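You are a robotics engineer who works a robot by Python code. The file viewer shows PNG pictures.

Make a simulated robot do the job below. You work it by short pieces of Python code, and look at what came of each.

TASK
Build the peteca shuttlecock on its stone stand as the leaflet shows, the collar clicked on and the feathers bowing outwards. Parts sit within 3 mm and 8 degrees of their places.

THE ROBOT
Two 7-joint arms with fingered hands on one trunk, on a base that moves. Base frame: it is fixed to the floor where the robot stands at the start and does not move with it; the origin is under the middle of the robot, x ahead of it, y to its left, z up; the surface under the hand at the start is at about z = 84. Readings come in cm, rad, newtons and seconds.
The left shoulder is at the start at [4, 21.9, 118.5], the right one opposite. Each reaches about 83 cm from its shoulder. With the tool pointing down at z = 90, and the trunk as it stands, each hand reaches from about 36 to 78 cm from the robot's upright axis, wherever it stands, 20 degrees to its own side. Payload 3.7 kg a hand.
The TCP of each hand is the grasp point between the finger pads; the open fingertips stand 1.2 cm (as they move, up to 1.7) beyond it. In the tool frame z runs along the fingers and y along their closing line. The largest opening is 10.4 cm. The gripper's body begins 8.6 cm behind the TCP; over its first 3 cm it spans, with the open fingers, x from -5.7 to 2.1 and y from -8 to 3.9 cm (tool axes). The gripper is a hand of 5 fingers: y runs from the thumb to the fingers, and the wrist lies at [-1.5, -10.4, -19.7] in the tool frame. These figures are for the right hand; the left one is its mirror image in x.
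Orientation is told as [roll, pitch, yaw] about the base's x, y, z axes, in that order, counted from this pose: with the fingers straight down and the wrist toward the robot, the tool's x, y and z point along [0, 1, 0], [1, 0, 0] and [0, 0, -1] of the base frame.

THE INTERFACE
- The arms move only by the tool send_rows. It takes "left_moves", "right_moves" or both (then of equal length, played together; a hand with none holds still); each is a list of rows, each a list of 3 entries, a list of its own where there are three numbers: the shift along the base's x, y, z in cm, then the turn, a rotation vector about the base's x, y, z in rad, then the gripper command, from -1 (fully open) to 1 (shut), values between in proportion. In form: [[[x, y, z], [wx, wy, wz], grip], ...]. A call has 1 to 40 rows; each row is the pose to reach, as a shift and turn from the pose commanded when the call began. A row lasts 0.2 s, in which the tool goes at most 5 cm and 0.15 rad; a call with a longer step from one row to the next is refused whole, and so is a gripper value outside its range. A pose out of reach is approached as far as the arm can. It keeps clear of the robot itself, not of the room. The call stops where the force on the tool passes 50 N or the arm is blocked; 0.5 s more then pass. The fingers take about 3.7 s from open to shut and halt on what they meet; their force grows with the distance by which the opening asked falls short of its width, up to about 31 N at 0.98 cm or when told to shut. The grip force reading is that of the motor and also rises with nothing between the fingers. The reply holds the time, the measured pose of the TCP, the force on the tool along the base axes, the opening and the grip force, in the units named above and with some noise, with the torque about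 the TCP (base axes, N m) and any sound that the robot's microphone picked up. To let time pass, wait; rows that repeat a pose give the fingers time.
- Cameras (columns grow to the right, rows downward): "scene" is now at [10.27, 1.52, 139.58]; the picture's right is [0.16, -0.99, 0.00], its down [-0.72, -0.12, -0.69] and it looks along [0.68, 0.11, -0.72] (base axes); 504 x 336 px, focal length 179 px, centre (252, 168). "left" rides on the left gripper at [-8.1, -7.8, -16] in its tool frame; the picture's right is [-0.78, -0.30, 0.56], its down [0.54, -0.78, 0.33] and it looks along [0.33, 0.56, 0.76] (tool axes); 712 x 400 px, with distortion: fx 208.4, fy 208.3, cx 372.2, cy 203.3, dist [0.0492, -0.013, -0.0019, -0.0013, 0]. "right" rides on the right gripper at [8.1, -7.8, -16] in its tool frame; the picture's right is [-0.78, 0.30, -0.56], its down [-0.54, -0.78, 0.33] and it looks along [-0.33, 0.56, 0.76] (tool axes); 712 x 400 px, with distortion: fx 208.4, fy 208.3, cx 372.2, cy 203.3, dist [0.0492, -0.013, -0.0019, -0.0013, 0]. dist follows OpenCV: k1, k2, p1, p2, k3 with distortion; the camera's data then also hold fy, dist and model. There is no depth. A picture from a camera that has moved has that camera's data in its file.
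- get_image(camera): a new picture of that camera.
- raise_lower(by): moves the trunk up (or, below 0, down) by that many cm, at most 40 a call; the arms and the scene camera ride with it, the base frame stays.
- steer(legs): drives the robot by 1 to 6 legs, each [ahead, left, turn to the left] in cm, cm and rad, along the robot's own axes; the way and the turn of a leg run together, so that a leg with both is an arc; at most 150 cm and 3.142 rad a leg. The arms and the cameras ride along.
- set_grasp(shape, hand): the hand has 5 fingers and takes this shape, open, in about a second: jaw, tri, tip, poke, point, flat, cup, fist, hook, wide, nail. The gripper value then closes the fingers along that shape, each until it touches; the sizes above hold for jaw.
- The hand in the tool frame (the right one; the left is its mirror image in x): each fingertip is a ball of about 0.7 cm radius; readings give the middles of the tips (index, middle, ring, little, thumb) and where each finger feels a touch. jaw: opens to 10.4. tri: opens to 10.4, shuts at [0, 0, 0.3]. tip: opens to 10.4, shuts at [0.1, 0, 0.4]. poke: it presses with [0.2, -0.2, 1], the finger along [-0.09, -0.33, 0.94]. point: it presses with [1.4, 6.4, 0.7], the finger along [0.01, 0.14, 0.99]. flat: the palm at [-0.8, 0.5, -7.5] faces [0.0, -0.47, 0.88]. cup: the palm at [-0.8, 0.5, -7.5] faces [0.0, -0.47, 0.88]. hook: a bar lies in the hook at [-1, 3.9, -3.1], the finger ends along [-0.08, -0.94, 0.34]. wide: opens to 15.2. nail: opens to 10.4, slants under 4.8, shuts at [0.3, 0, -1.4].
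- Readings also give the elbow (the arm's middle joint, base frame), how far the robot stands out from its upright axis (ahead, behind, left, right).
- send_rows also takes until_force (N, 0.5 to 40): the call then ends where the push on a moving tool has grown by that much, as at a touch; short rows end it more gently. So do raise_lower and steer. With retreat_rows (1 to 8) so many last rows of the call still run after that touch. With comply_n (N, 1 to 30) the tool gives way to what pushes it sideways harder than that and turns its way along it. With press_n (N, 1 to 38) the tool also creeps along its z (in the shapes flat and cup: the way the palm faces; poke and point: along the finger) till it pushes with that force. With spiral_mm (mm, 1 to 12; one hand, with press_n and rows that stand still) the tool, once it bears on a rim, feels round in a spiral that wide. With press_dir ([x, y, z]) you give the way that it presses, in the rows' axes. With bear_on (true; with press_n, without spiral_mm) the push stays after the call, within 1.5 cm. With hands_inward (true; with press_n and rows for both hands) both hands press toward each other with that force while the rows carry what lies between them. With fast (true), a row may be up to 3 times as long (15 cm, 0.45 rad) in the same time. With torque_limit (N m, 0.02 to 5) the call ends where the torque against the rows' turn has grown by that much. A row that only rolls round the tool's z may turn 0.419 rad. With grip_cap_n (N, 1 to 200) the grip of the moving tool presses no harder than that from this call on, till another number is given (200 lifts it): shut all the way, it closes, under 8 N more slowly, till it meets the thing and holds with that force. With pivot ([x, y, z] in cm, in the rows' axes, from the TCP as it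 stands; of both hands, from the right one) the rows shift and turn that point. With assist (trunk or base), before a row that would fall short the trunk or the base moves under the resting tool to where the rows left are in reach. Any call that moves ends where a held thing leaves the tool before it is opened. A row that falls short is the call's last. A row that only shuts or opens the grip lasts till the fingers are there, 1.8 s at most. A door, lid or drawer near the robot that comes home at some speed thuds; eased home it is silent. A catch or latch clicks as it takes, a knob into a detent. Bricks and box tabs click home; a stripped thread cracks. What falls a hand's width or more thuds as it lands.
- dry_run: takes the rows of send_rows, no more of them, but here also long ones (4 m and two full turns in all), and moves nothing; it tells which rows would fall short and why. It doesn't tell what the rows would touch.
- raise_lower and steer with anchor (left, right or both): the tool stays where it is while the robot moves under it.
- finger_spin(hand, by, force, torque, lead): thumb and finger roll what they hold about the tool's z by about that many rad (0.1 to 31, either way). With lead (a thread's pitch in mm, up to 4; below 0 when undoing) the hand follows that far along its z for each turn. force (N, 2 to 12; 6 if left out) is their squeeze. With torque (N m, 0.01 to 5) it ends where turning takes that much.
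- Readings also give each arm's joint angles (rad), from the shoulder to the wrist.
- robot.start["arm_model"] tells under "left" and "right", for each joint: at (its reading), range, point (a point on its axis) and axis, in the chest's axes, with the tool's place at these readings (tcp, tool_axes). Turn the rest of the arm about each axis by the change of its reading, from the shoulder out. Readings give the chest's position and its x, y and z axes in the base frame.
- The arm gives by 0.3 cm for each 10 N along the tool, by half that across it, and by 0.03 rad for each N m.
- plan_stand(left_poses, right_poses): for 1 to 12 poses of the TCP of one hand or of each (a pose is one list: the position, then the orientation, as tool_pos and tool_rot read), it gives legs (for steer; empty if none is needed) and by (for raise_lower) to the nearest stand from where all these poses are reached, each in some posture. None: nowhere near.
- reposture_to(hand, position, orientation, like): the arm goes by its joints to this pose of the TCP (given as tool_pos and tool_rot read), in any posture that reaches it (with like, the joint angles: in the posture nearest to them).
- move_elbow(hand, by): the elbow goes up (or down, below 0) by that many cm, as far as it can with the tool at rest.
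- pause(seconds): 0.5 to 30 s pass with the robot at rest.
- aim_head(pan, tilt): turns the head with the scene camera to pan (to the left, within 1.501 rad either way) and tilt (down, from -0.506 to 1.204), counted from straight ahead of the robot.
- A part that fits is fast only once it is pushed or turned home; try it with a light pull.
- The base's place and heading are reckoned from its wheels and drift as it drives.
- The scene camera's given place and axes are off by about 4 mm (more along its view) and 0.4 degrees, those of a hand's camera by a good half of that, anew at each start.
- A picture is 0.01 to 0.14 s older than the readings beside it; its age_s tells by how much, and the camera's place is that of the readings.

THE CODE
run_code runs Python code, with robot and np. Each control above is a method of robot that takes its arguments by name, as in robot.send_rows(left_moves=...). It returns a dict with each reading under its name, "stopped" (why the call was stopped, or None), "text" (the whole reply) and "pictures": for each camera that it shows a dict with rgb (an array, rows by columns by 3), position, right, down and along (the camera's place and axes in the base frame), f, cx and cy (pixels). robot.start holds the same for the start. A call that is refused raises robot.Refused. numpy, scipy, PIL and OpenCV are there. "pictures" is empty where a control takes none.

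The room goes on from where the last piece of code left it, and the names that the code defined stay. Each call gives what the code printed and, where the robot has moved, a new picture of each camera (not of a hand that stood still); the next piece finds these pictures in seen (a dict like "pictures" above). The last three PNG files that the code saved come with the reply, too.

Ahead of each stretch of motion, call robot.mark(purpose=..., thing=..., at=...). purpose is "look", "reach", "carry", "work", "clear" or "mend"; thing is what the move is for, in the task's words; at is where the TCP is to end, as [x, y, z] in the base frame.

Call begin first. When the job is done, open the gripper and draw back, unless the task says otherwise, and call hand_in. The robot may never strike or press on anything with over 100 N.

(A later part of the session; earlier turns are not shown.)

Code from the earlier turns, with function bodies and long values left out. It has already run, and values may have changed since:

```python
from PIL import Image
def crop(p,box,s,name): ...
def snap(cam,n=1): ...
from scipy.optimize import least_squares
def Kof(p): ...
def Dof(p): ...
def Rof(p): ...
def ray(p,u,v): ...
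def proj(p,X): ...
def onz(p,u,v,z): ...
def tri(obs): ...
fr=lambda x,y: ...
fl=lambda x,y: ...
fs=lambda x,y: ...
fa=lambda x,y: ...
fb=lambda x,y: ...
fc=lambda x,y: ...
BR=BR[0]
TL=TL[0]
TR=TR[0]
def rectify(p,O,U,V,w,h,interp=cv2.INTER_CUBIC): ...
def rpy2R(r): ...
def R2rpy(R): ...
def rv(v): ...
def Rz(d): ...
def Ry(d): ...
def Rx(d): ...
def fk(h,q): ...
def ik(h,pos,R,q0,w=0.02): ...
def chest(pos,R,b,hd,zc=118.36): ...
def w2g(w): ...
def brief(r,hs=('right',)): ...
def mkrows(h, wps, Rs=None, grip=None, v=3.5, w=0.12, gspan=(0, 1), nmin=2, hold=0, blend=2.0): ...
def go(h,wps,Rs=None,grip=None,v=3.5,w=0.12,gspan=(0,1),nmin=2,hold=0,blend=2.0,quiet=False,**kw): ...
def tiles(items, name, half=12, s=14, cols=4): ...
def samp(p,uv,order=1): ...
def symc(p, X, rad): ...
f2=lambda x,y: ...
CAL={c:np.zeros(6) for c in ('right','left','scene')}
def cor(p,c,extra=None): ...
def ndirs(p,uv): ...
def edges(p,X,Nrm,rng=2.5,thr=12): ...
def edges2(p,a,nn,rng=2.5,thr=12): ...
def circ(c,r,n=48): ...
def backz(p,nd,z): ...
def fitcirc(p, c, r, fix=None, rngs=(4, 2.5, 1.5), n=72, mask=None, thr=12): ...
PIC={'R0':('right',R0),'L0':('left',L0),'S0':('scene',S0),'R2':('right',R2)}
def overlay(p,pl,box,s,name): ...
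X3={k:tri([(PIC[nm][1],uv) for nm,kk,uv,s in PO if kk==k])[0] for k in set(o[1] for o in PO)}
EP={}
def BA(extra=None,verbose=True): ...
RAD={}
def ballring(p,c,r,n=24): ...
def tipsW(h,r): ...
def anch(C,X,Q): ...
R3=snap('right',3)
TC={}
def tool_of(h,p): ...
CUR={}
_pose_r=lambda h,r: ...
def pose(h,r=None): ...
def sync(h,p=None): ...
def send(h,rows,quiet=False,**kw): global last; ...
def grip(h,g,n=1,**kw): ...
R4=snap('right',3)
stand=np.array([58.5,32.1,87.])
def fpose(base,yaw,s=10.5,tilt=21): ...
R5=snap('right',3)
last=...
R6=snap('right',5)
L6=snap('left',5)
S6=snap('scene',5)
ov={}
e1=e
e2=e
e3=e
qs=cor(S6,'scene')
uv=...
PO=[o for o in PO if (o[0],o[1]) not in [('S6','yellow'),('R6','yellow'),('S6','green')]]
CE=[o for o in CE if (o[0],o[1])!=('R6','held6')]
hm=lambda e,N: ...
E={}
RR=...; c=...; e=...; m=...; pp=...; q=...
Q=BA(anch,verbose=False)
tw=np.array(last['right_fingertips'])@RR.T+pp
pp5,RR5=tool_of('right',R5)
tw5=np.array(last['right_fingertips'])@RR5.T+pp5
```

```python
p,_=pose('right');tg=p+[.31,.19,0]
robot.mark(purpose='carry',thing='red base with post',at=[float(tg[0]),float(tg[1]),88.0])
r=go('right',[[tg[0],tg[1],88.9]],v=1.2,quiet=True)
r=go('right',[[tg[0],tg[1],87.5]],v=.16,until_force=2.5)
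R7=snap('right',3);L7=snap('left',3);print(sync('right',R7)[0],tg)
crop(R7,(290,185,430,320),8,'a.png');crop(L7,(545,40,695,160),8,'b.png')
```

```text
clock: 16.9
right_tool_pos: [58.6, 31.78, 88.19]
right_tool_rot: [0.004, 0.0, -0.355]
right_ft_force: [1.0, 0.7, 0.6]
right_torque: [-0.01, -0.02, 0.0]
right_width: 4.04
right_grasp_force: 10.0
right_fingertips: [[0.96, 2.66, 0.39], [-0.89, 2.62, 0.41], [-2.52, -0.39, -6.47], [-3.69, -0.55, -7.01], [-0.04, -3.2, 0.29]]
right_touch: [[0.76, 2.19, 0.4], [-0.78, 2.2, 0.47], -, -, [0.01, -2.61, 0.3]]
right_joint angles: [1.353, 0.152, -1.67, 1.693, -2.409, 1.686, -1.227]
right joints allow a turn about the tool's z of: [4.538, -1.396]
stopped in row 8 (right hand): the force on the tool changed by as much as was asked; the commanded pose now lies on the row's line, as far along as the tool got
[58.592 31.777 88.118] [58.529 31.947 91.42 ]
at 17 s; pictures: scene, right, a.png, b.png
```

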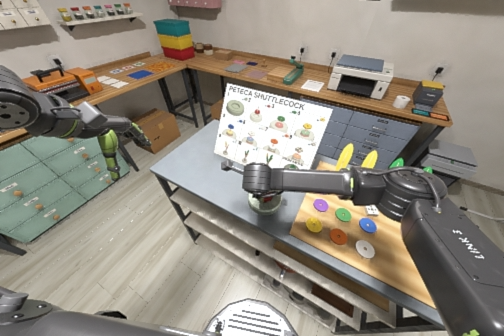

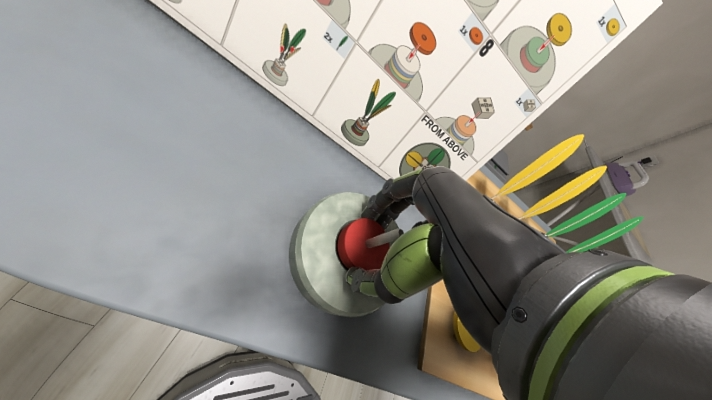

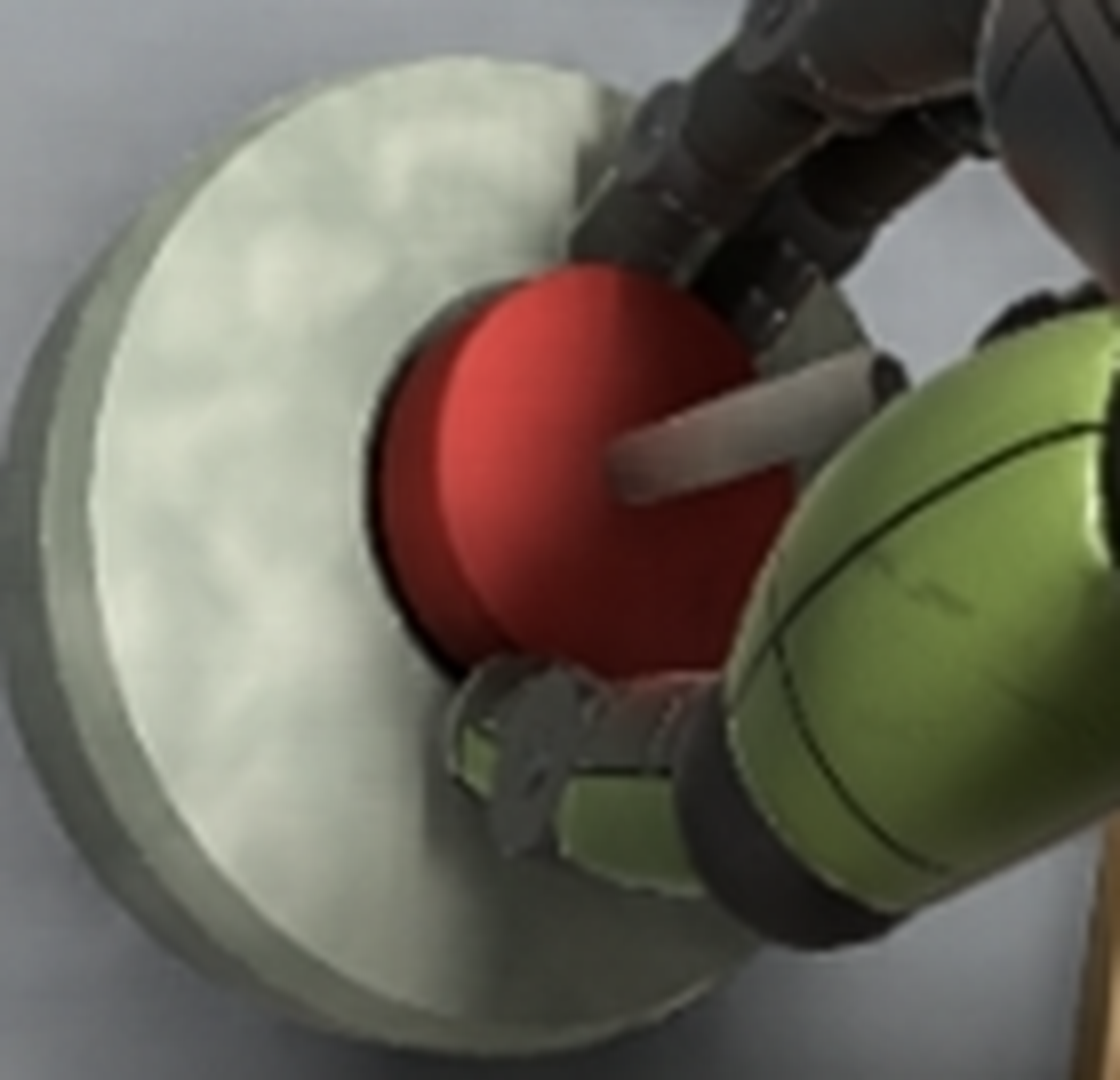

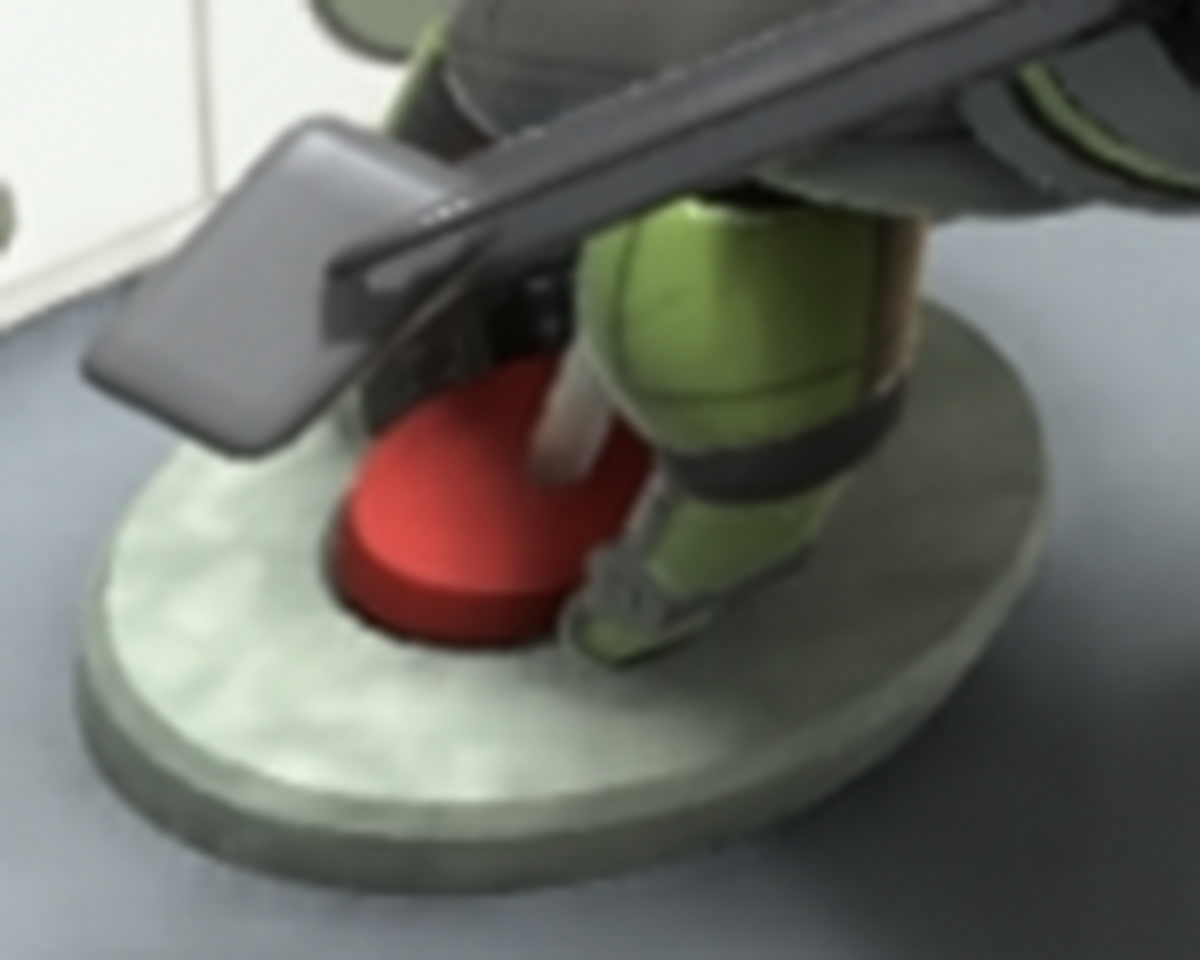

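```python
r=send('right',[[[-.04,.12,-.02],[0,0,0],1.],[[-.06,.2,-.05],[0,0,0],1.]],quiet=True)
robot.mark(purpose='clear',thing='red base with post',at=[58.5,31.9,94.5])
r=send('right',[[[0,0,0.03],[0,0,0],w2g(5.4)],[[0,0,.06],[0,0,0],w2g(6.)],[[0,0,.1],[0,0,0],w2g(6.4)],[[0,0,.15],[0,0,0],w2g(6.4)]])
R8=snap('right',3);L8=snap('left',3);print(sync('right',R8)[0])
crop(R8,(290,185,430,320),8,'a.png');crop(L8,(545,40,695,160),8,'b.png')
```

```text
clock: 19.4
right_tool_pos: [58.51, 32.07, 88.27]
right_tool_rot: [0.004, 0.001, -0.355]
right_ft_force: [0.4, -0.3, 0.3]
right_torque: [-0.02, 0.01, 0.03]
right_width: 6.46
right_grasp_force: 0.0
right_fingertips: [[0.94, 3.92, 0.32], [-0.98, 4.03, 0.4], [-2.5, -0.66, -5.61], [-3.59, -0.89, -6.21], [0.07, -4.04, 0.27]]
right_joint angles: [1.354, 0.147, -1.669, 1.691, -2.407, 1.689, -1.225]
right joints allow a turn about the tool's z of: [4.538, -1.396]
[58.482 32.011 88.252]
at 19 s; pictures: scene, right, a.png, b.png
```

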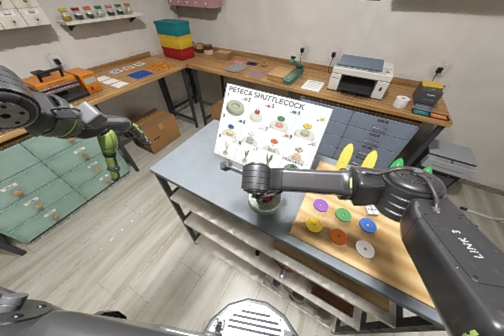

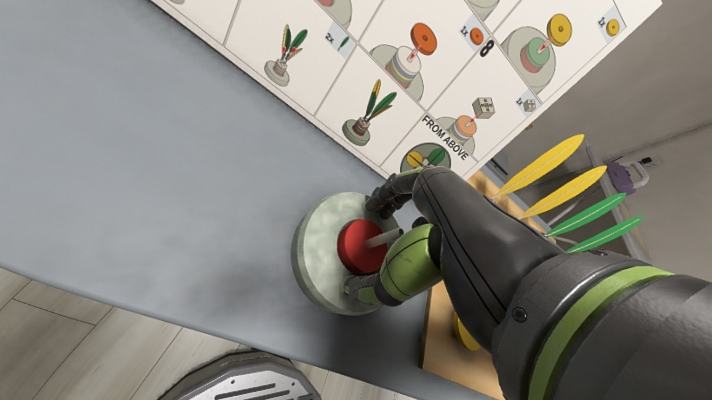

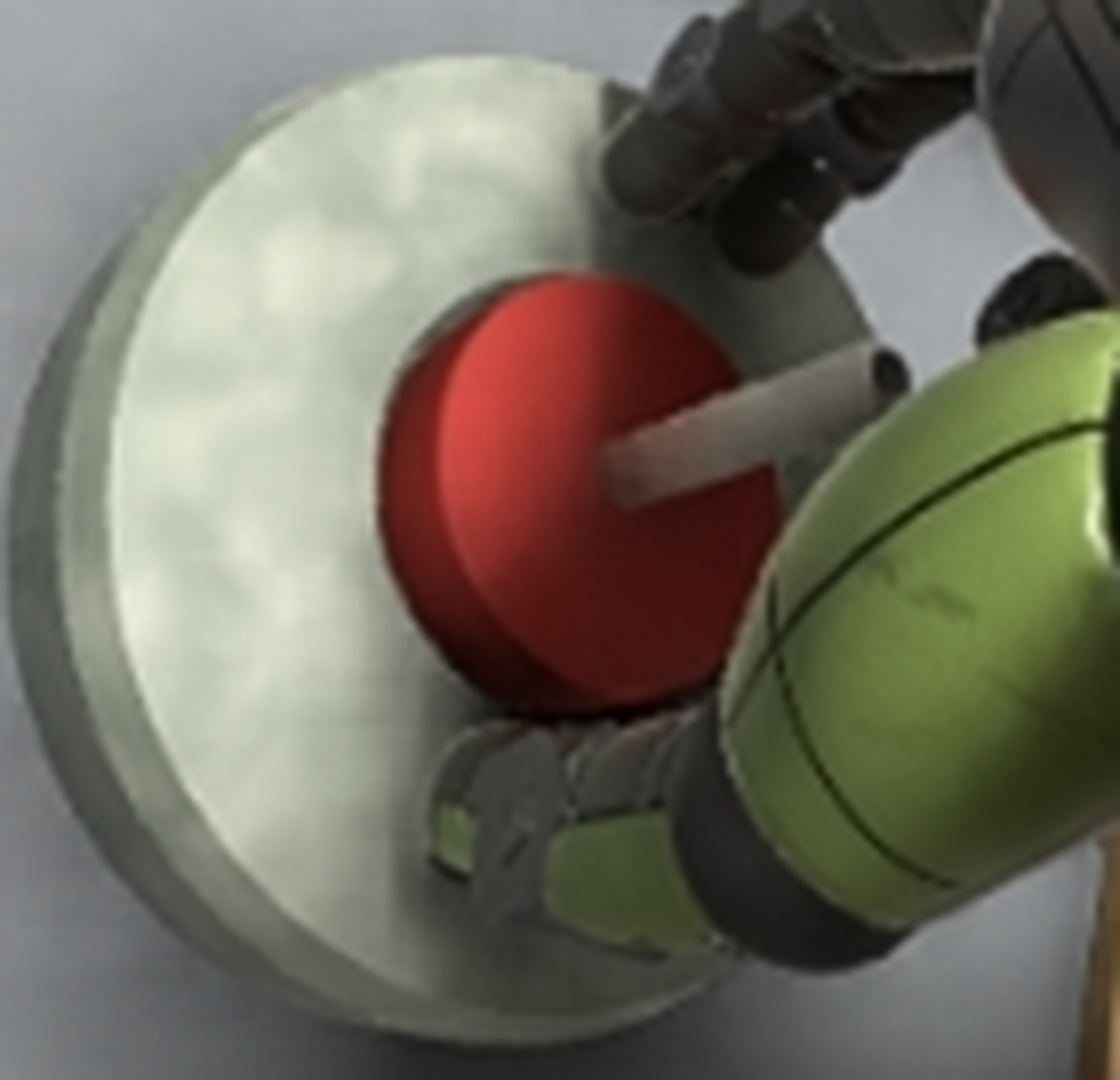

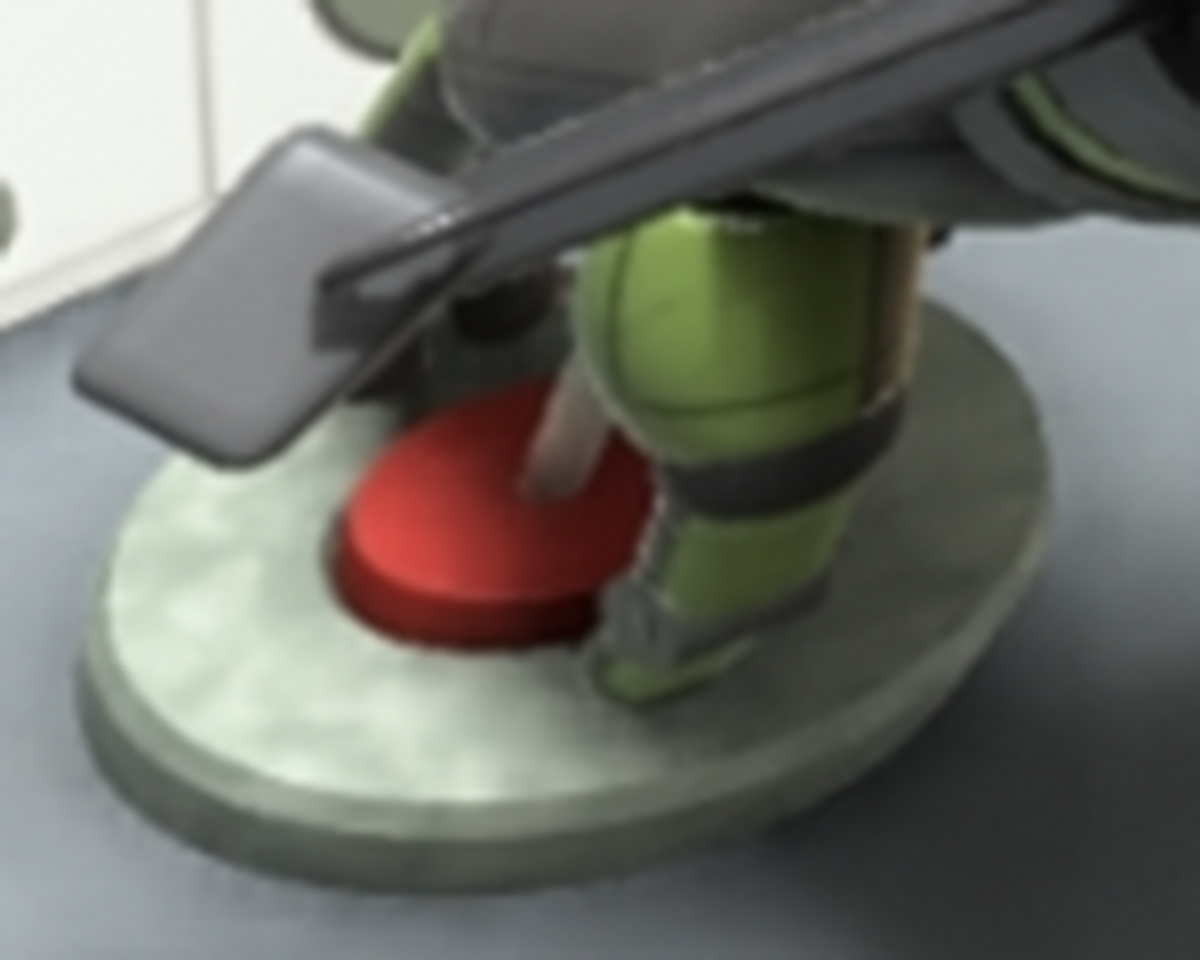

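```python
PIC.update(R8=('right',R8),L8=('left',L8))
q=cor(R8,'right');ql=cor(L8,'left');print(tool_of('left',L6)[0],tool_of('left',L8)[0])
c,r,e,m=fitcirc(q,X3['stand'],5.7,rngs=(2,1.2),mask=lambda e,N:e[:,0]<362,thr=8);print('standR',c,r,m);CE.append(('R8','stand',e))
c,r,e,m=fitcirc(ql,X3['stand'],5.7,rngs=(2,1.2),mask=lambda e,N:(e[:,1]>100),thr=8);print('standL',c,r,m);CE.append(('L8','stand',e))
c,r,e1,m=fitcirc(q,[58.41,31.9,87.8],2.49,fix='both',rngs=(2,1.2),mask=lambda e,N:((e[:,0]<381)&(e[:,1]<238))|((e[:,0]<365)&(e[:,1]<270)),thr=8);print('redR',c,r,m);CE.append(('R8','base',e1))
c,r,e2,m=fitcirc(ql,c,2.49,fix='both',rngs=(2,1.2),mask=lambda e,N:e[:,0]<612,thr=8);print('redL',c,r,m);CE.append(('L8','base',e2))
X3['base']=c
Q=BA(anch,verbose=False);print(X3['stand'],X3['base'],X3['green'])
print('post top',onz(Q['R8'],290+891/8,185+374/8,X3['base'][2]+4.53))
overlay(R8,[e1,proj(Q['R8'],circ(X3['stand'],2.7)[0]),proj(Q['R8'],circ(X3['base']+[0,0,4.53],.27,12)[0]),proj(Q['R8'],circ(X3['base'],.39,12)[0])],(325,205,415,290),12,'a.png')
overlay(L8,[e2,proj(Q['L8'],circ(X3['stand'],2.7)[0]),proj(Q['L8'],circ(X3['base'],2.49)[0]),proj(Q['L8'],X3['base']+np.outer(np.arange(10)*.5,[0,0,1]))],(575,65,645,130),14,'b.png')
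```

```text
[ 48.173  64.328 109.676] [ 47.961  64.393 109.733]
standR [58.487 31.882 86.973] 5.711580789942791 0.008656245247928851
standL [58.115 32.032 86.973] 5.680148619164013 0.011944068231450888
redR [58.559 31.742 87.8  ] 2.49 0.011564414608261409
redL [58.284 31.825 87.8  ] 2.49 0.02215353497087813
[58.431 31.935 86.978] [58.446 31.888 88.066] [56.076  5.287 86.052]
post top [58.549 31.77  92.596]
at 19 s; pictures: a.png, b.png
```

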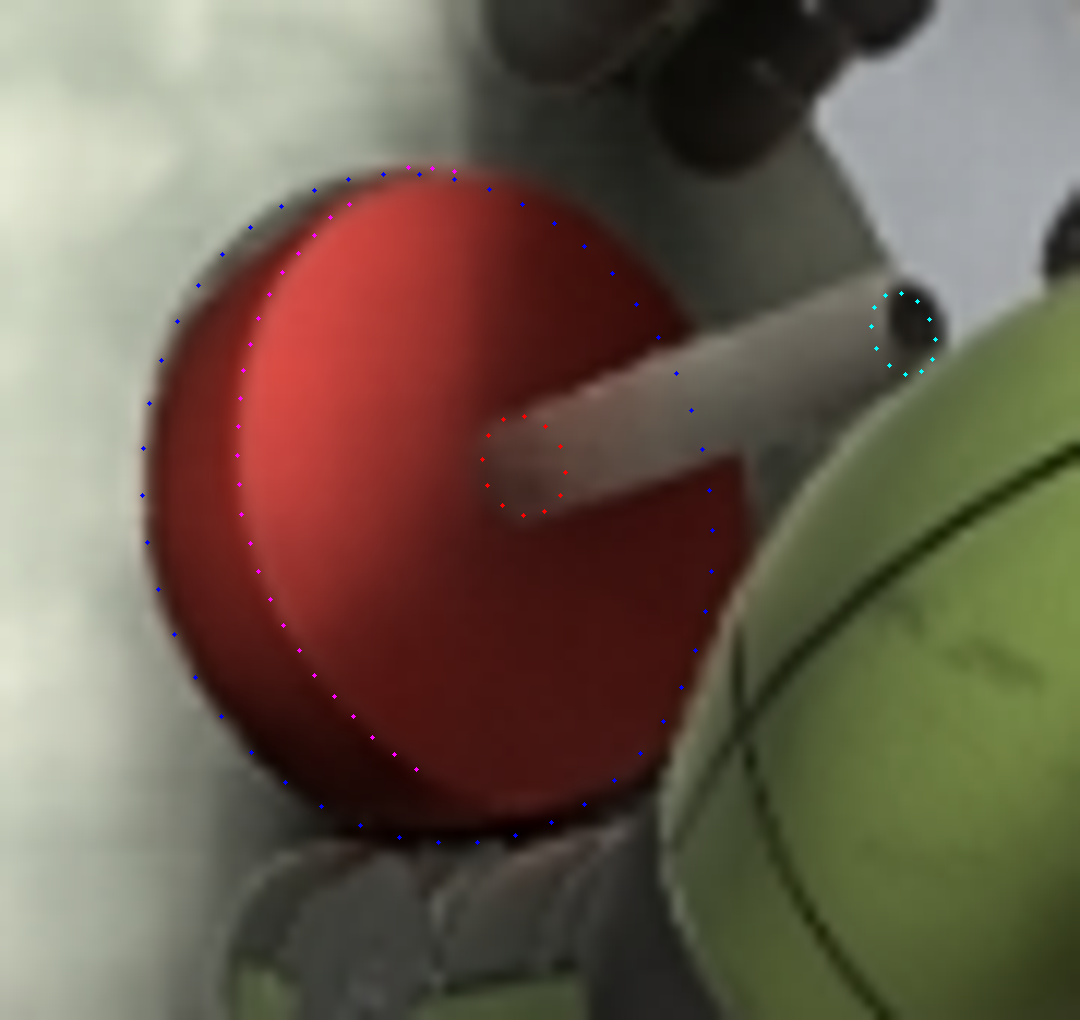

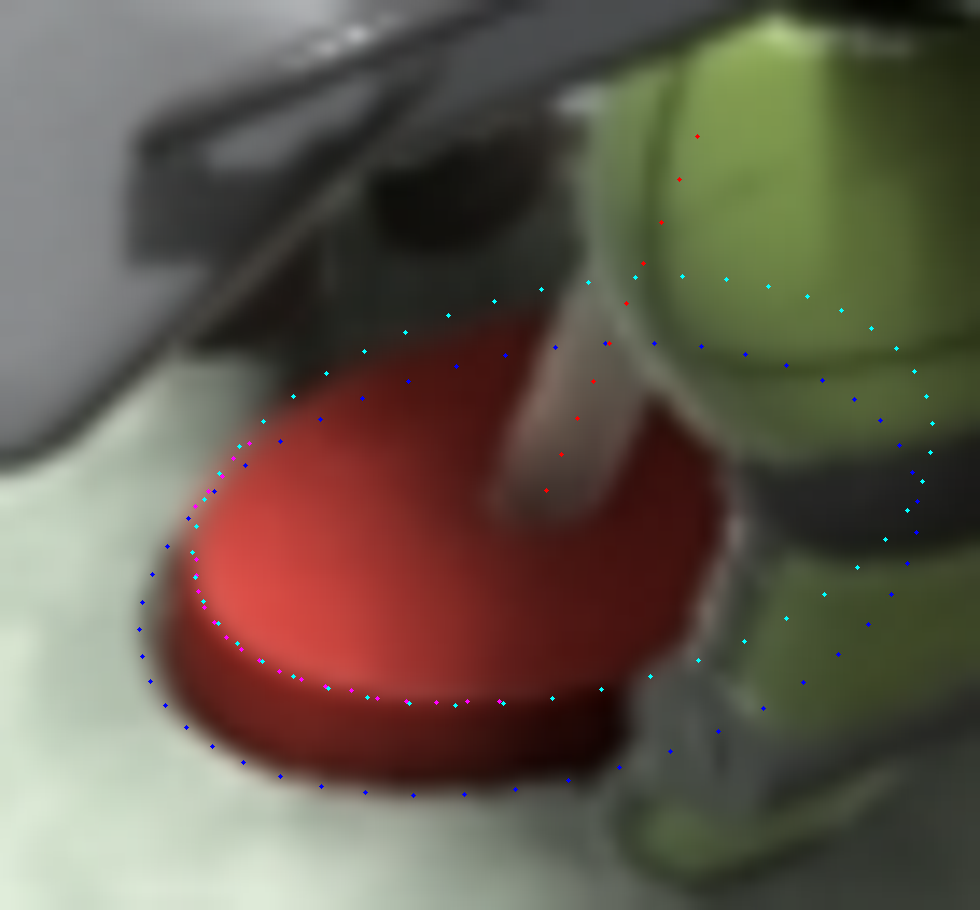

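```python
def gam(p,g=.6):
    q=dict(p);q['rgb']=(255*(p['rgb']/255.)**g).astype(np.uint8);return q
st=X3['stand']
for nm,box,s,f in (('R6',(312,215,362,280),18,'a.png'),('L6',(580,85,645,128),20,'b.png'),('R0',(0,112,60,165),20,'c.png')):
    overlay(gam(PIC[nm][1],.8),[proj(Q[nm],circ(st,2.68,36)[0]),proj(Q[nm],circ(st-[0,0,.4],2.68,36)[0]),proj(Q[nm],circ(st-[0,0,.8],2.68,36)[0])],box,s,f)
```

```text
at 19 s; pictures: a.png, b.png, c.png
```

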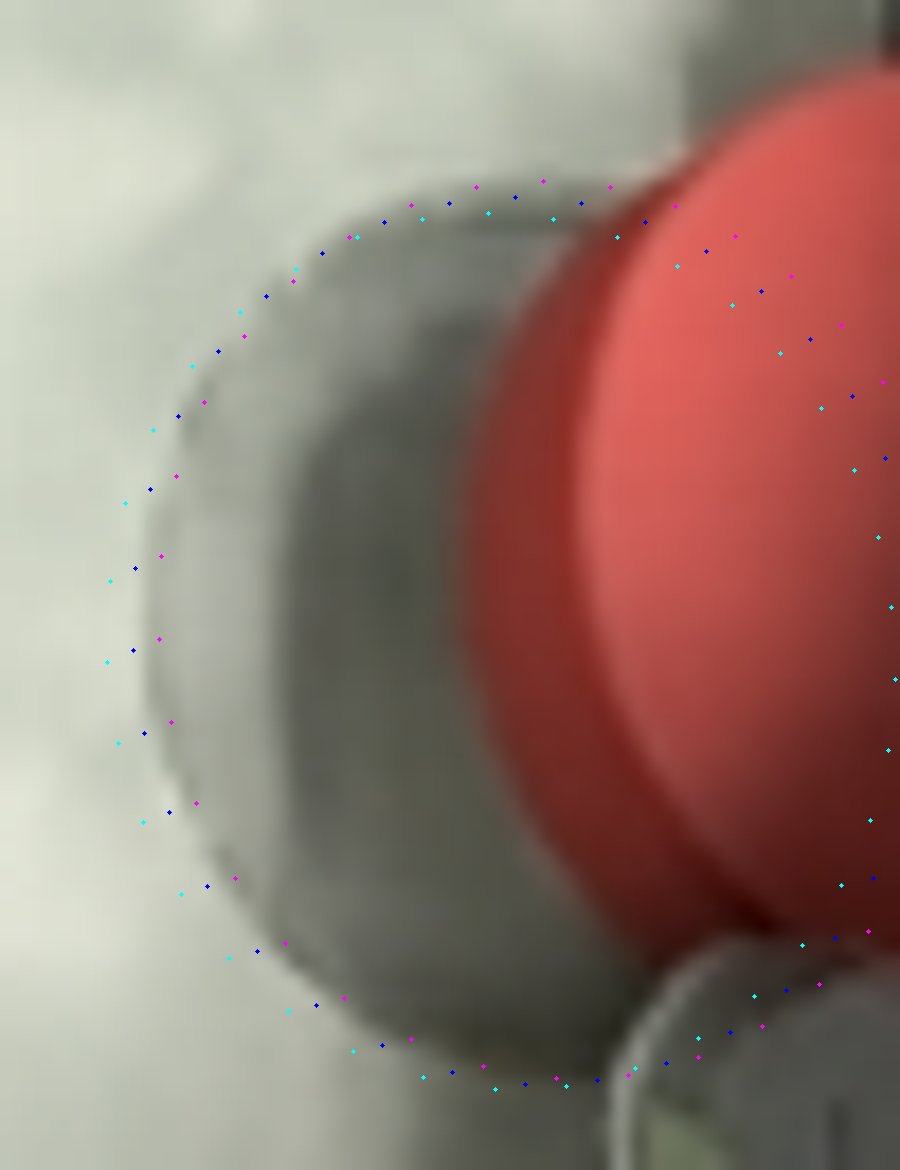

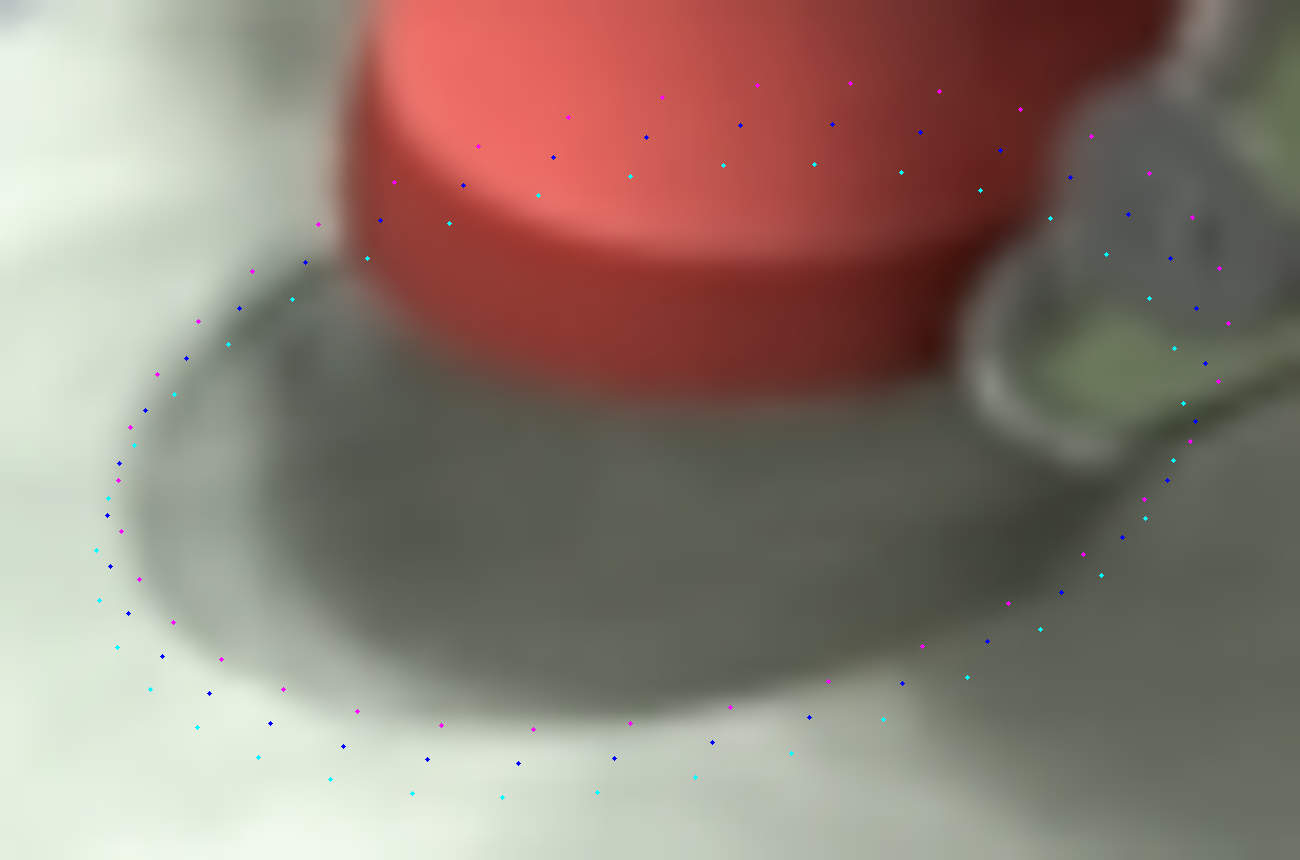

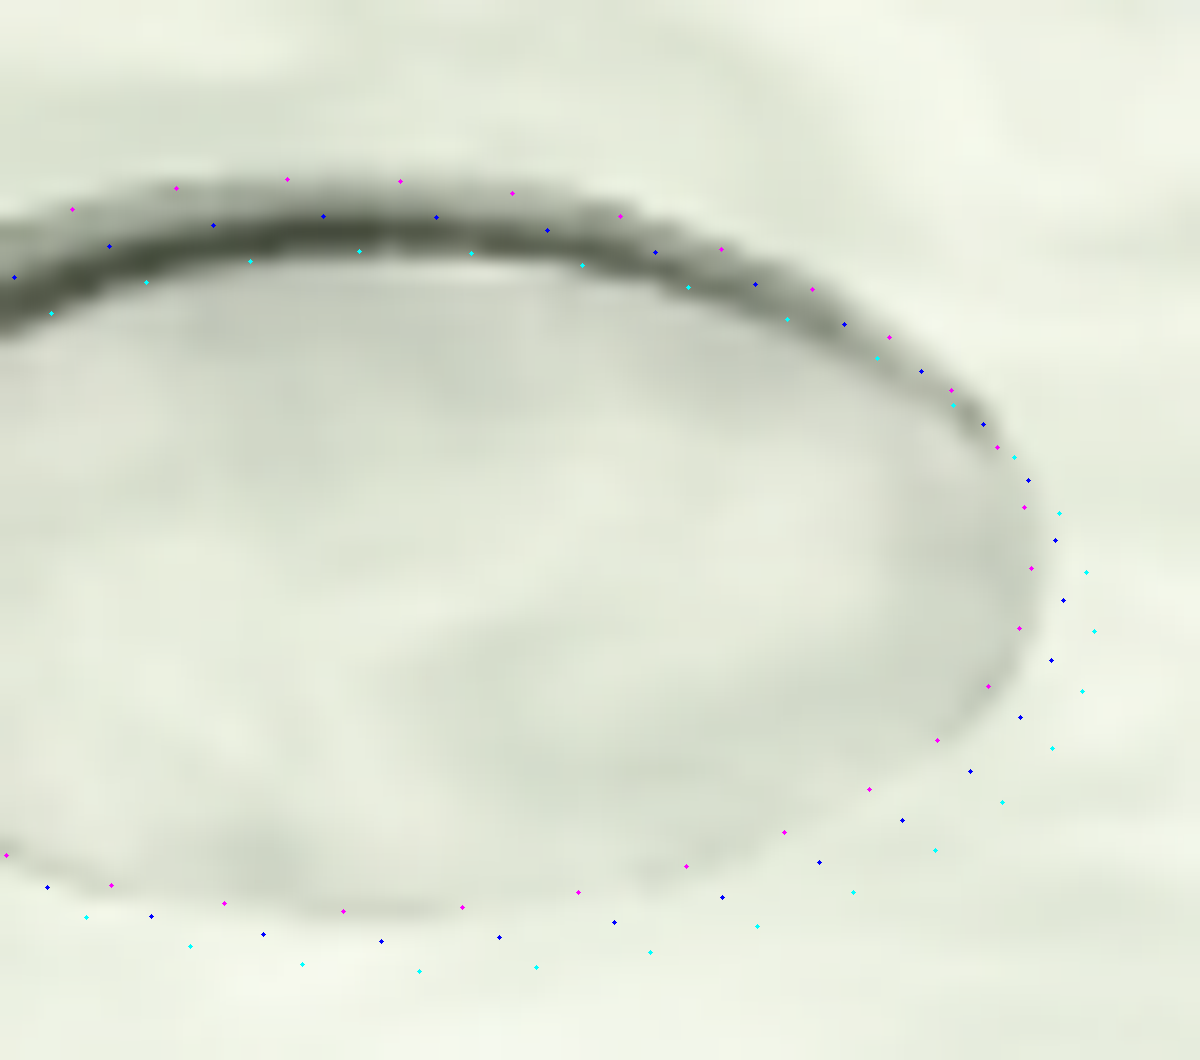

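```python
def basemodel(x,q,H=4.55,T=1.5):
    c=np.array(x[:3]);M=rv([x[3],x[4],0]);d=M.T@(q['position']-c);az=np.arctan2(d[1],d[0]);out=[]
    def arc(r,z,a0,a1,n):
        th=az+np.radians(np.linspace(a0,a1,n));out.append((np.c_[r*np.cos(th),r*np.sin(th),z+0*th],np.c_[-np.sin(th),np.cos(th),0*th]))
    arc(2.49,0,-165,15,50);arc(2.49,0,170,150,6)
    for sg in (1,-1):
        z=np.linspace(1,4,10);out.append((np.c_[.39*np.cos(az+sg*1.55)+0*z,.39*np.sin(az+sg*1.55)+0*z,z],np.tile([0,0,1.],(10,1))))
    arc(.25,H,0,330,12)
    return np.vstack([o[0] for o in out])@M.T+c,np.vstack([o[1] for o in out])@M.T
def fitmodel(model,x,qs,rngs=(2,1.2,1),thr=6,prior=None,masks=None):
    x=np.array(x,float)
    for rg in rngs:
        D=[]
        for i,q in enumerate(qs):
            X,T=model(x,q);a=proj(q,X);tt=proj(q,X+.01*T)-a;tt/=np.linalg.norm(tt,axis=1)[:,None];nn=np.c_[tt[:,1],-tt[:,0]];e,ok=edges2(q,a,nn,rg,thr)
            if masks and masks[i]: ok&=masks[i](e)
            D.append((q,e,nn,ok))
        def f(y):
            res=[(((proj(q,model(y,q)[0])-e)*nn).sum(1))[ok]/.3 for q,e,nn,ok in D]
            return np.concatenate(res+([prior(y)] if prior else []))
        s=least_squares(f,x,loss='cauchy',x_scale='jac');x=s.x
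    return x,[e[ok] for q,e,nn,ok in D],np.sqrt(np.diag(np.linalg.pinv(s.jac.T@s.jac)))
for nm,p in (('R3',R3),('R4',R4),('R6',R6),('R7',R7),('R8',R8)):
    q=cor(p,'right');pp,RR=tool_of('right',p)
    x,es,sd=fitmodel(basemodel,[*(pp+RR@[-.08,.1 if nm in('R3','R8') else -.05,.1]),0,0],[q]);print(nm,x[:3],np.degrees(x[3:]),sd)
    if nm in('R4','R8'): overlay(gam(p),[es[0],proj(q,basemodel(x,q)[0]),proj(q,circ(x[:3]-[0,0,1.4],2.49)[0]),proj(q,circ(x[:3]-[0,0,1.6],2.49)[0])],(325,205,415,290),12,'a.png' if nm=='R4' else 'b.png')
Image.fromarray(rectify(cor(R8,'right'),TL+.45*(TR-TL),.55*(TR-TL),.72*(BR-TR),1300,1250)).save('c.png')
```

```text
R3 [ 47.464 -13.708  86.116] [-0.25   0.068] [0.017 0.023 0.04  0.004 0.003]
R4 [ 47.323 -13.692  86.226] [-0.984  0.694] [0.02  0.024 0.047 0.005 0.003]
R6 [58.148 31.718 91.388] [-1.158  0.71 ] [0.018 0.024 0.043 0.004 0.004]
R7 [58.551 31.739 88.098] [0.4   0.127] [0.019 0.023 0.041 0.004 0.003]
R8 [58.466 31.86  87.876] [3.391 2.454] [0.019 0.023 0.041 0.004 0.003]
at 19 s; pictures: a.png, b.png, c.png
```

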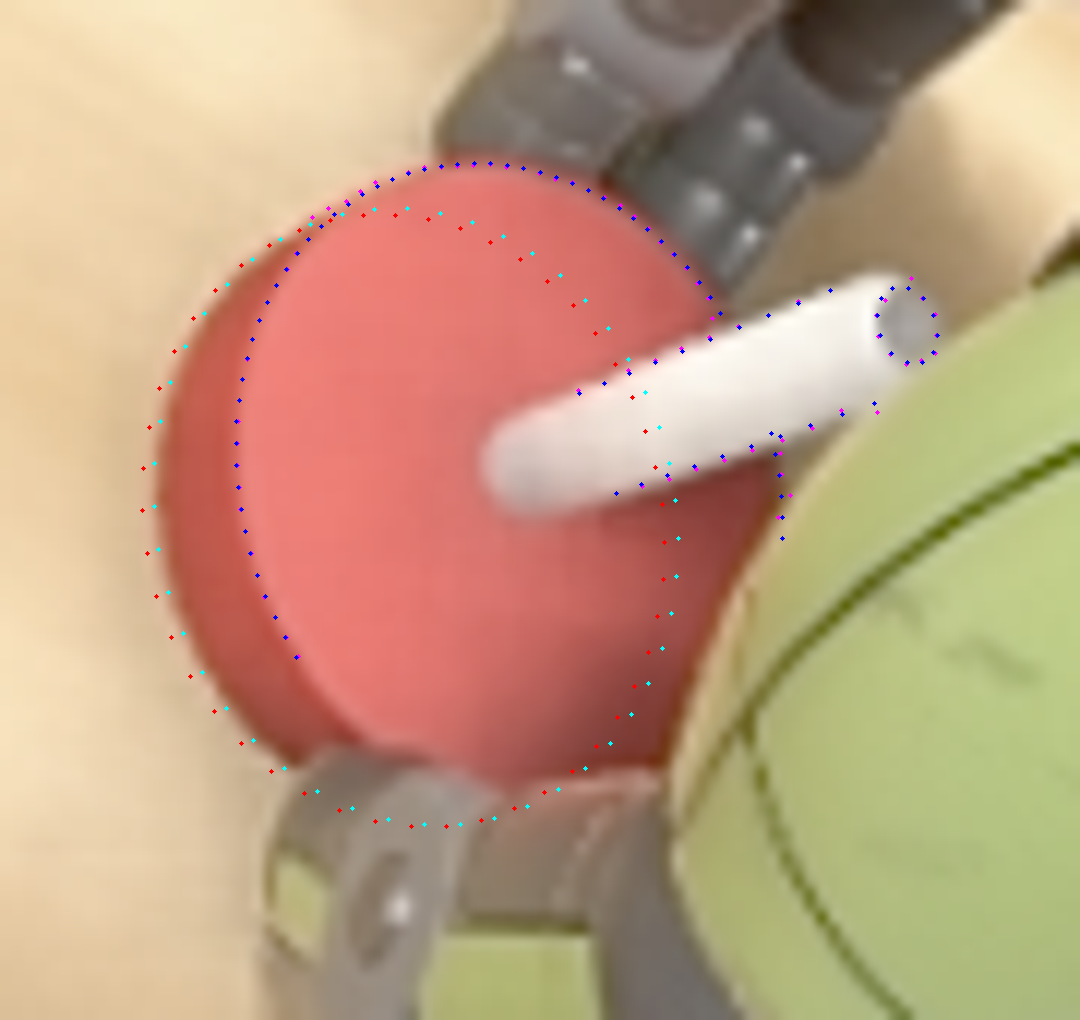

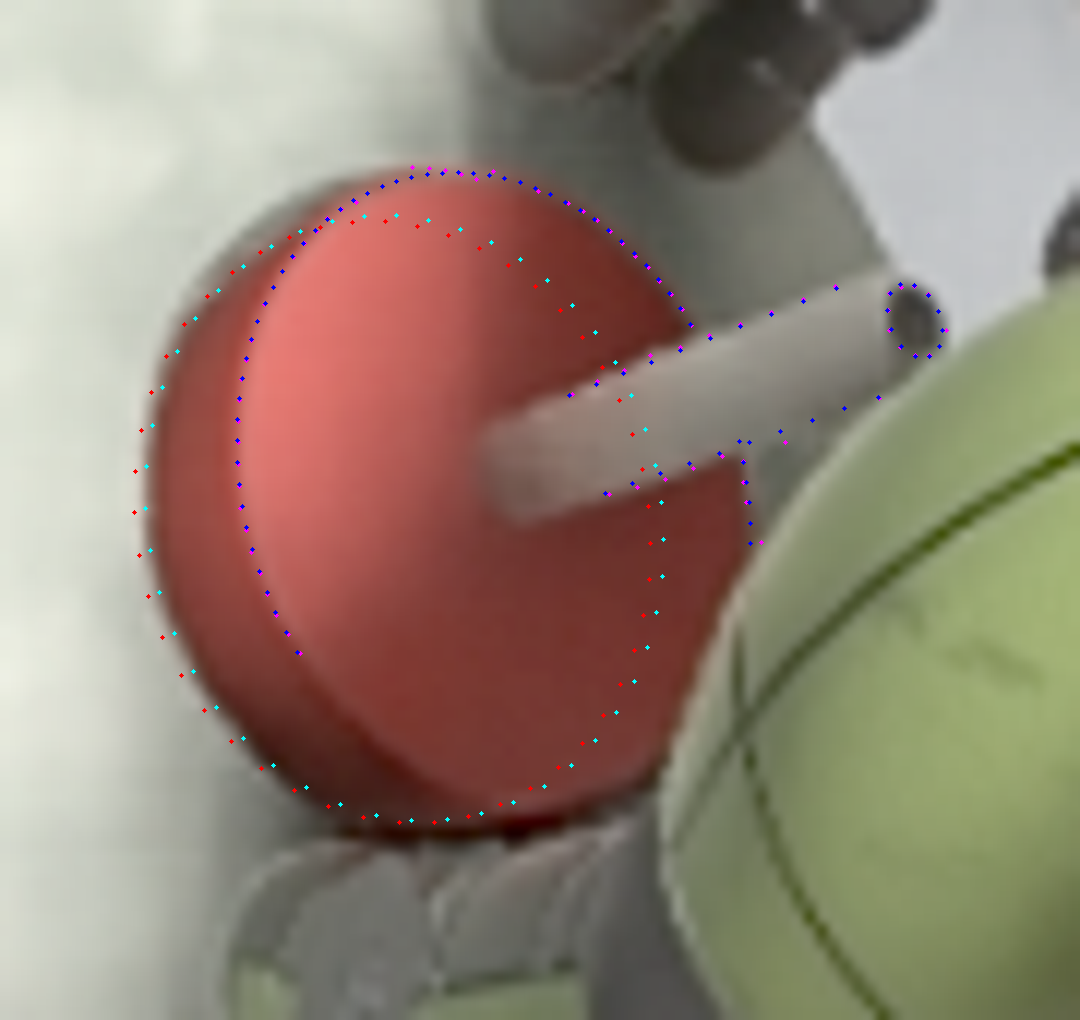

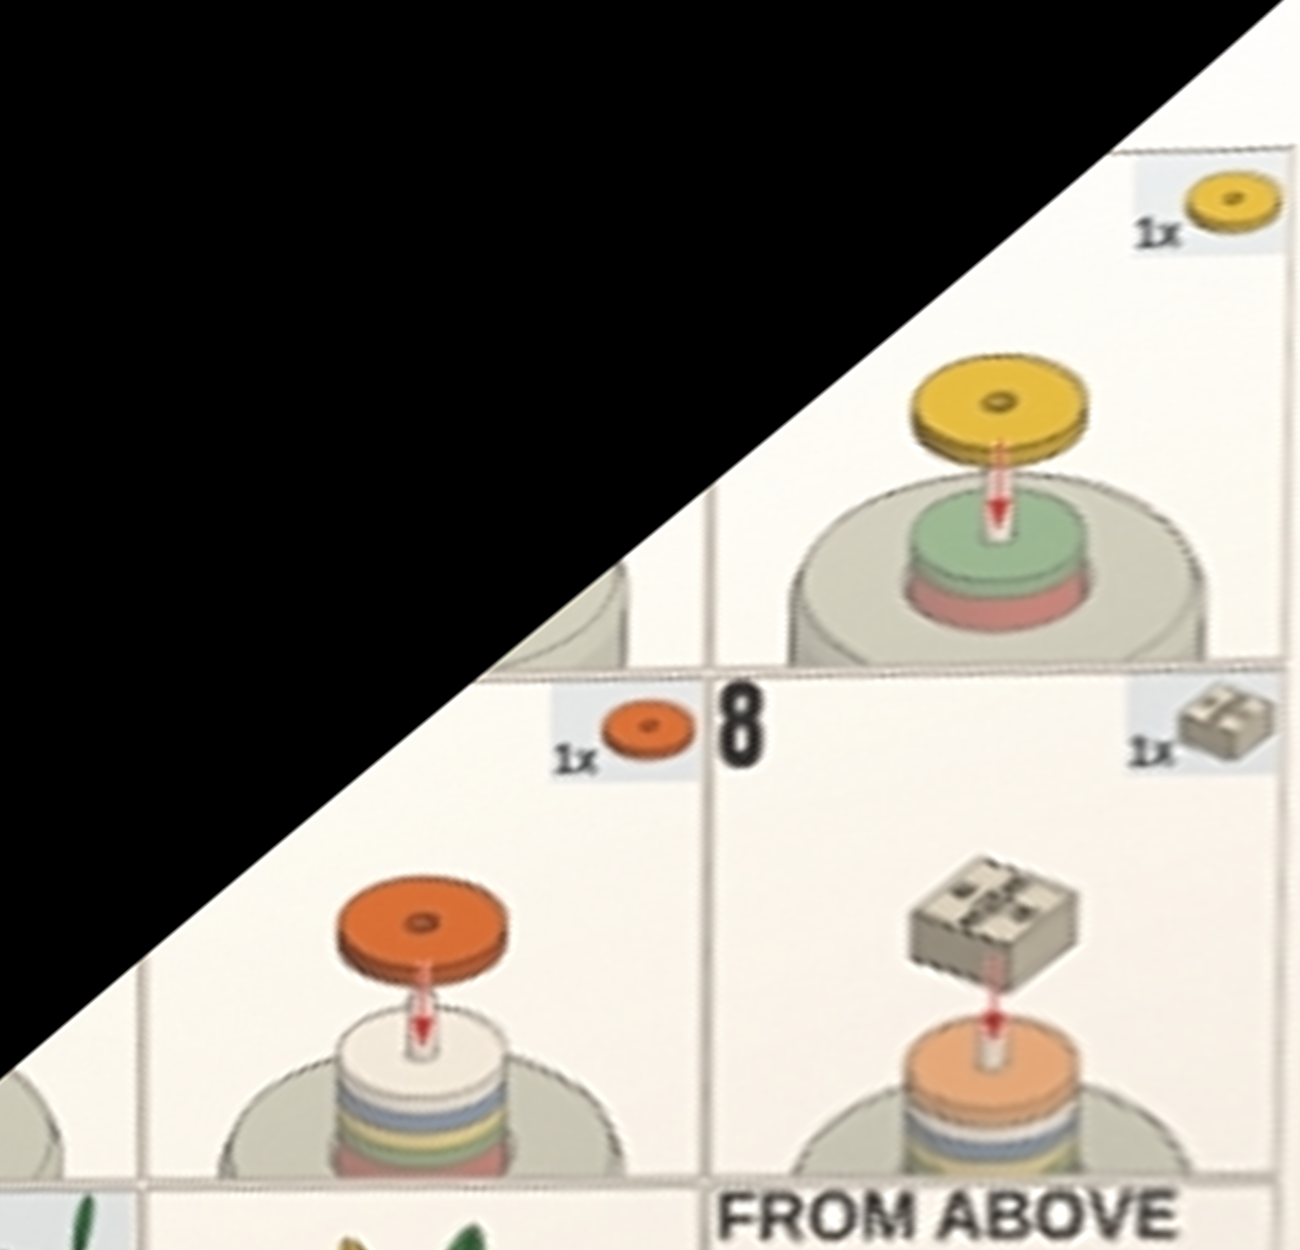

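```python
p,RR=pose('right')
a=p+RR@[.62,.62,.03];b=p+RR@[.55,1.06,.03]
robot.mark(purpose='mend',thing='red base with post',at=[float(v) for v in b])
r=go('right',[a,b],v=.2,blend=0,until_force=2.0)
R9=snap('right',4);L9=snap('left',3);pp,RR=sync('right',R9);print(pp,b)
q=cor(R9,'right')
x,es,sd=fitmodel(basemodel,[58.48,31.88,87.75,0,0],[q],rngs=(3,2,1.2,1),masks=[lambda e:e[:,1]<250-(e[:,0]-388)*.9]);print(x[:3],np.degrees(x[3:]),sd)
c,r_,e,m=fitcirc(q,X3['stand'],5.7,rngs=(2,1.2),mask=lambda e,N:(e[:,0]<345)|(e[:,1]<215)&(e[:,0]<362),thr=8);print('standR',c,r_,m)
overlay(gam(R9),[es[0],proj(q,basemodel(x,q)[0])],(325,205,425,300),12,'a.png');crop(L9,(545,40,695,160),8,'b.png')
```

```text
clock: 21.4
right_tool_pos: [59.53, 32.19, 88.34]
right_tool_rot: [0.004, 0.001, -0.355]
right_ft_force: [-1.0, 0.1, 0.3]
right_torque: [-0.01, 0.0, -0.01]
right_width: 6.53
right_grasp_force: 0.1
right_fingertips: [[0.94, 3.92, 0.32], [-0.93, 3.89, 0.37], [-2.49, -0.66, -5.48], [-3.59, -0.89, -6.21], [0.01, -4.12, 0.28]]
right_touch: [-, -, -, -, [-0.28, -3.48, 0.41]]
right_joint angles: [1.36, 0.14, -1.669, 1.646, -2.403, 1.662, -1.253]
right joints allow a turn about the tool's z of: [1.745, -1.396]
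[59.621 32.158 88.361] [59.667 32.158 88.222]
[58.661 31.683 87.656] [-0.727  0.141] [0.119 0.214 0.389 0.022 0.021]
standR [58.508 31.803 86.978] 5.726526666043716 0.007407347527667252
at 21 s; pictures: scene, right, a.png, b.png
```

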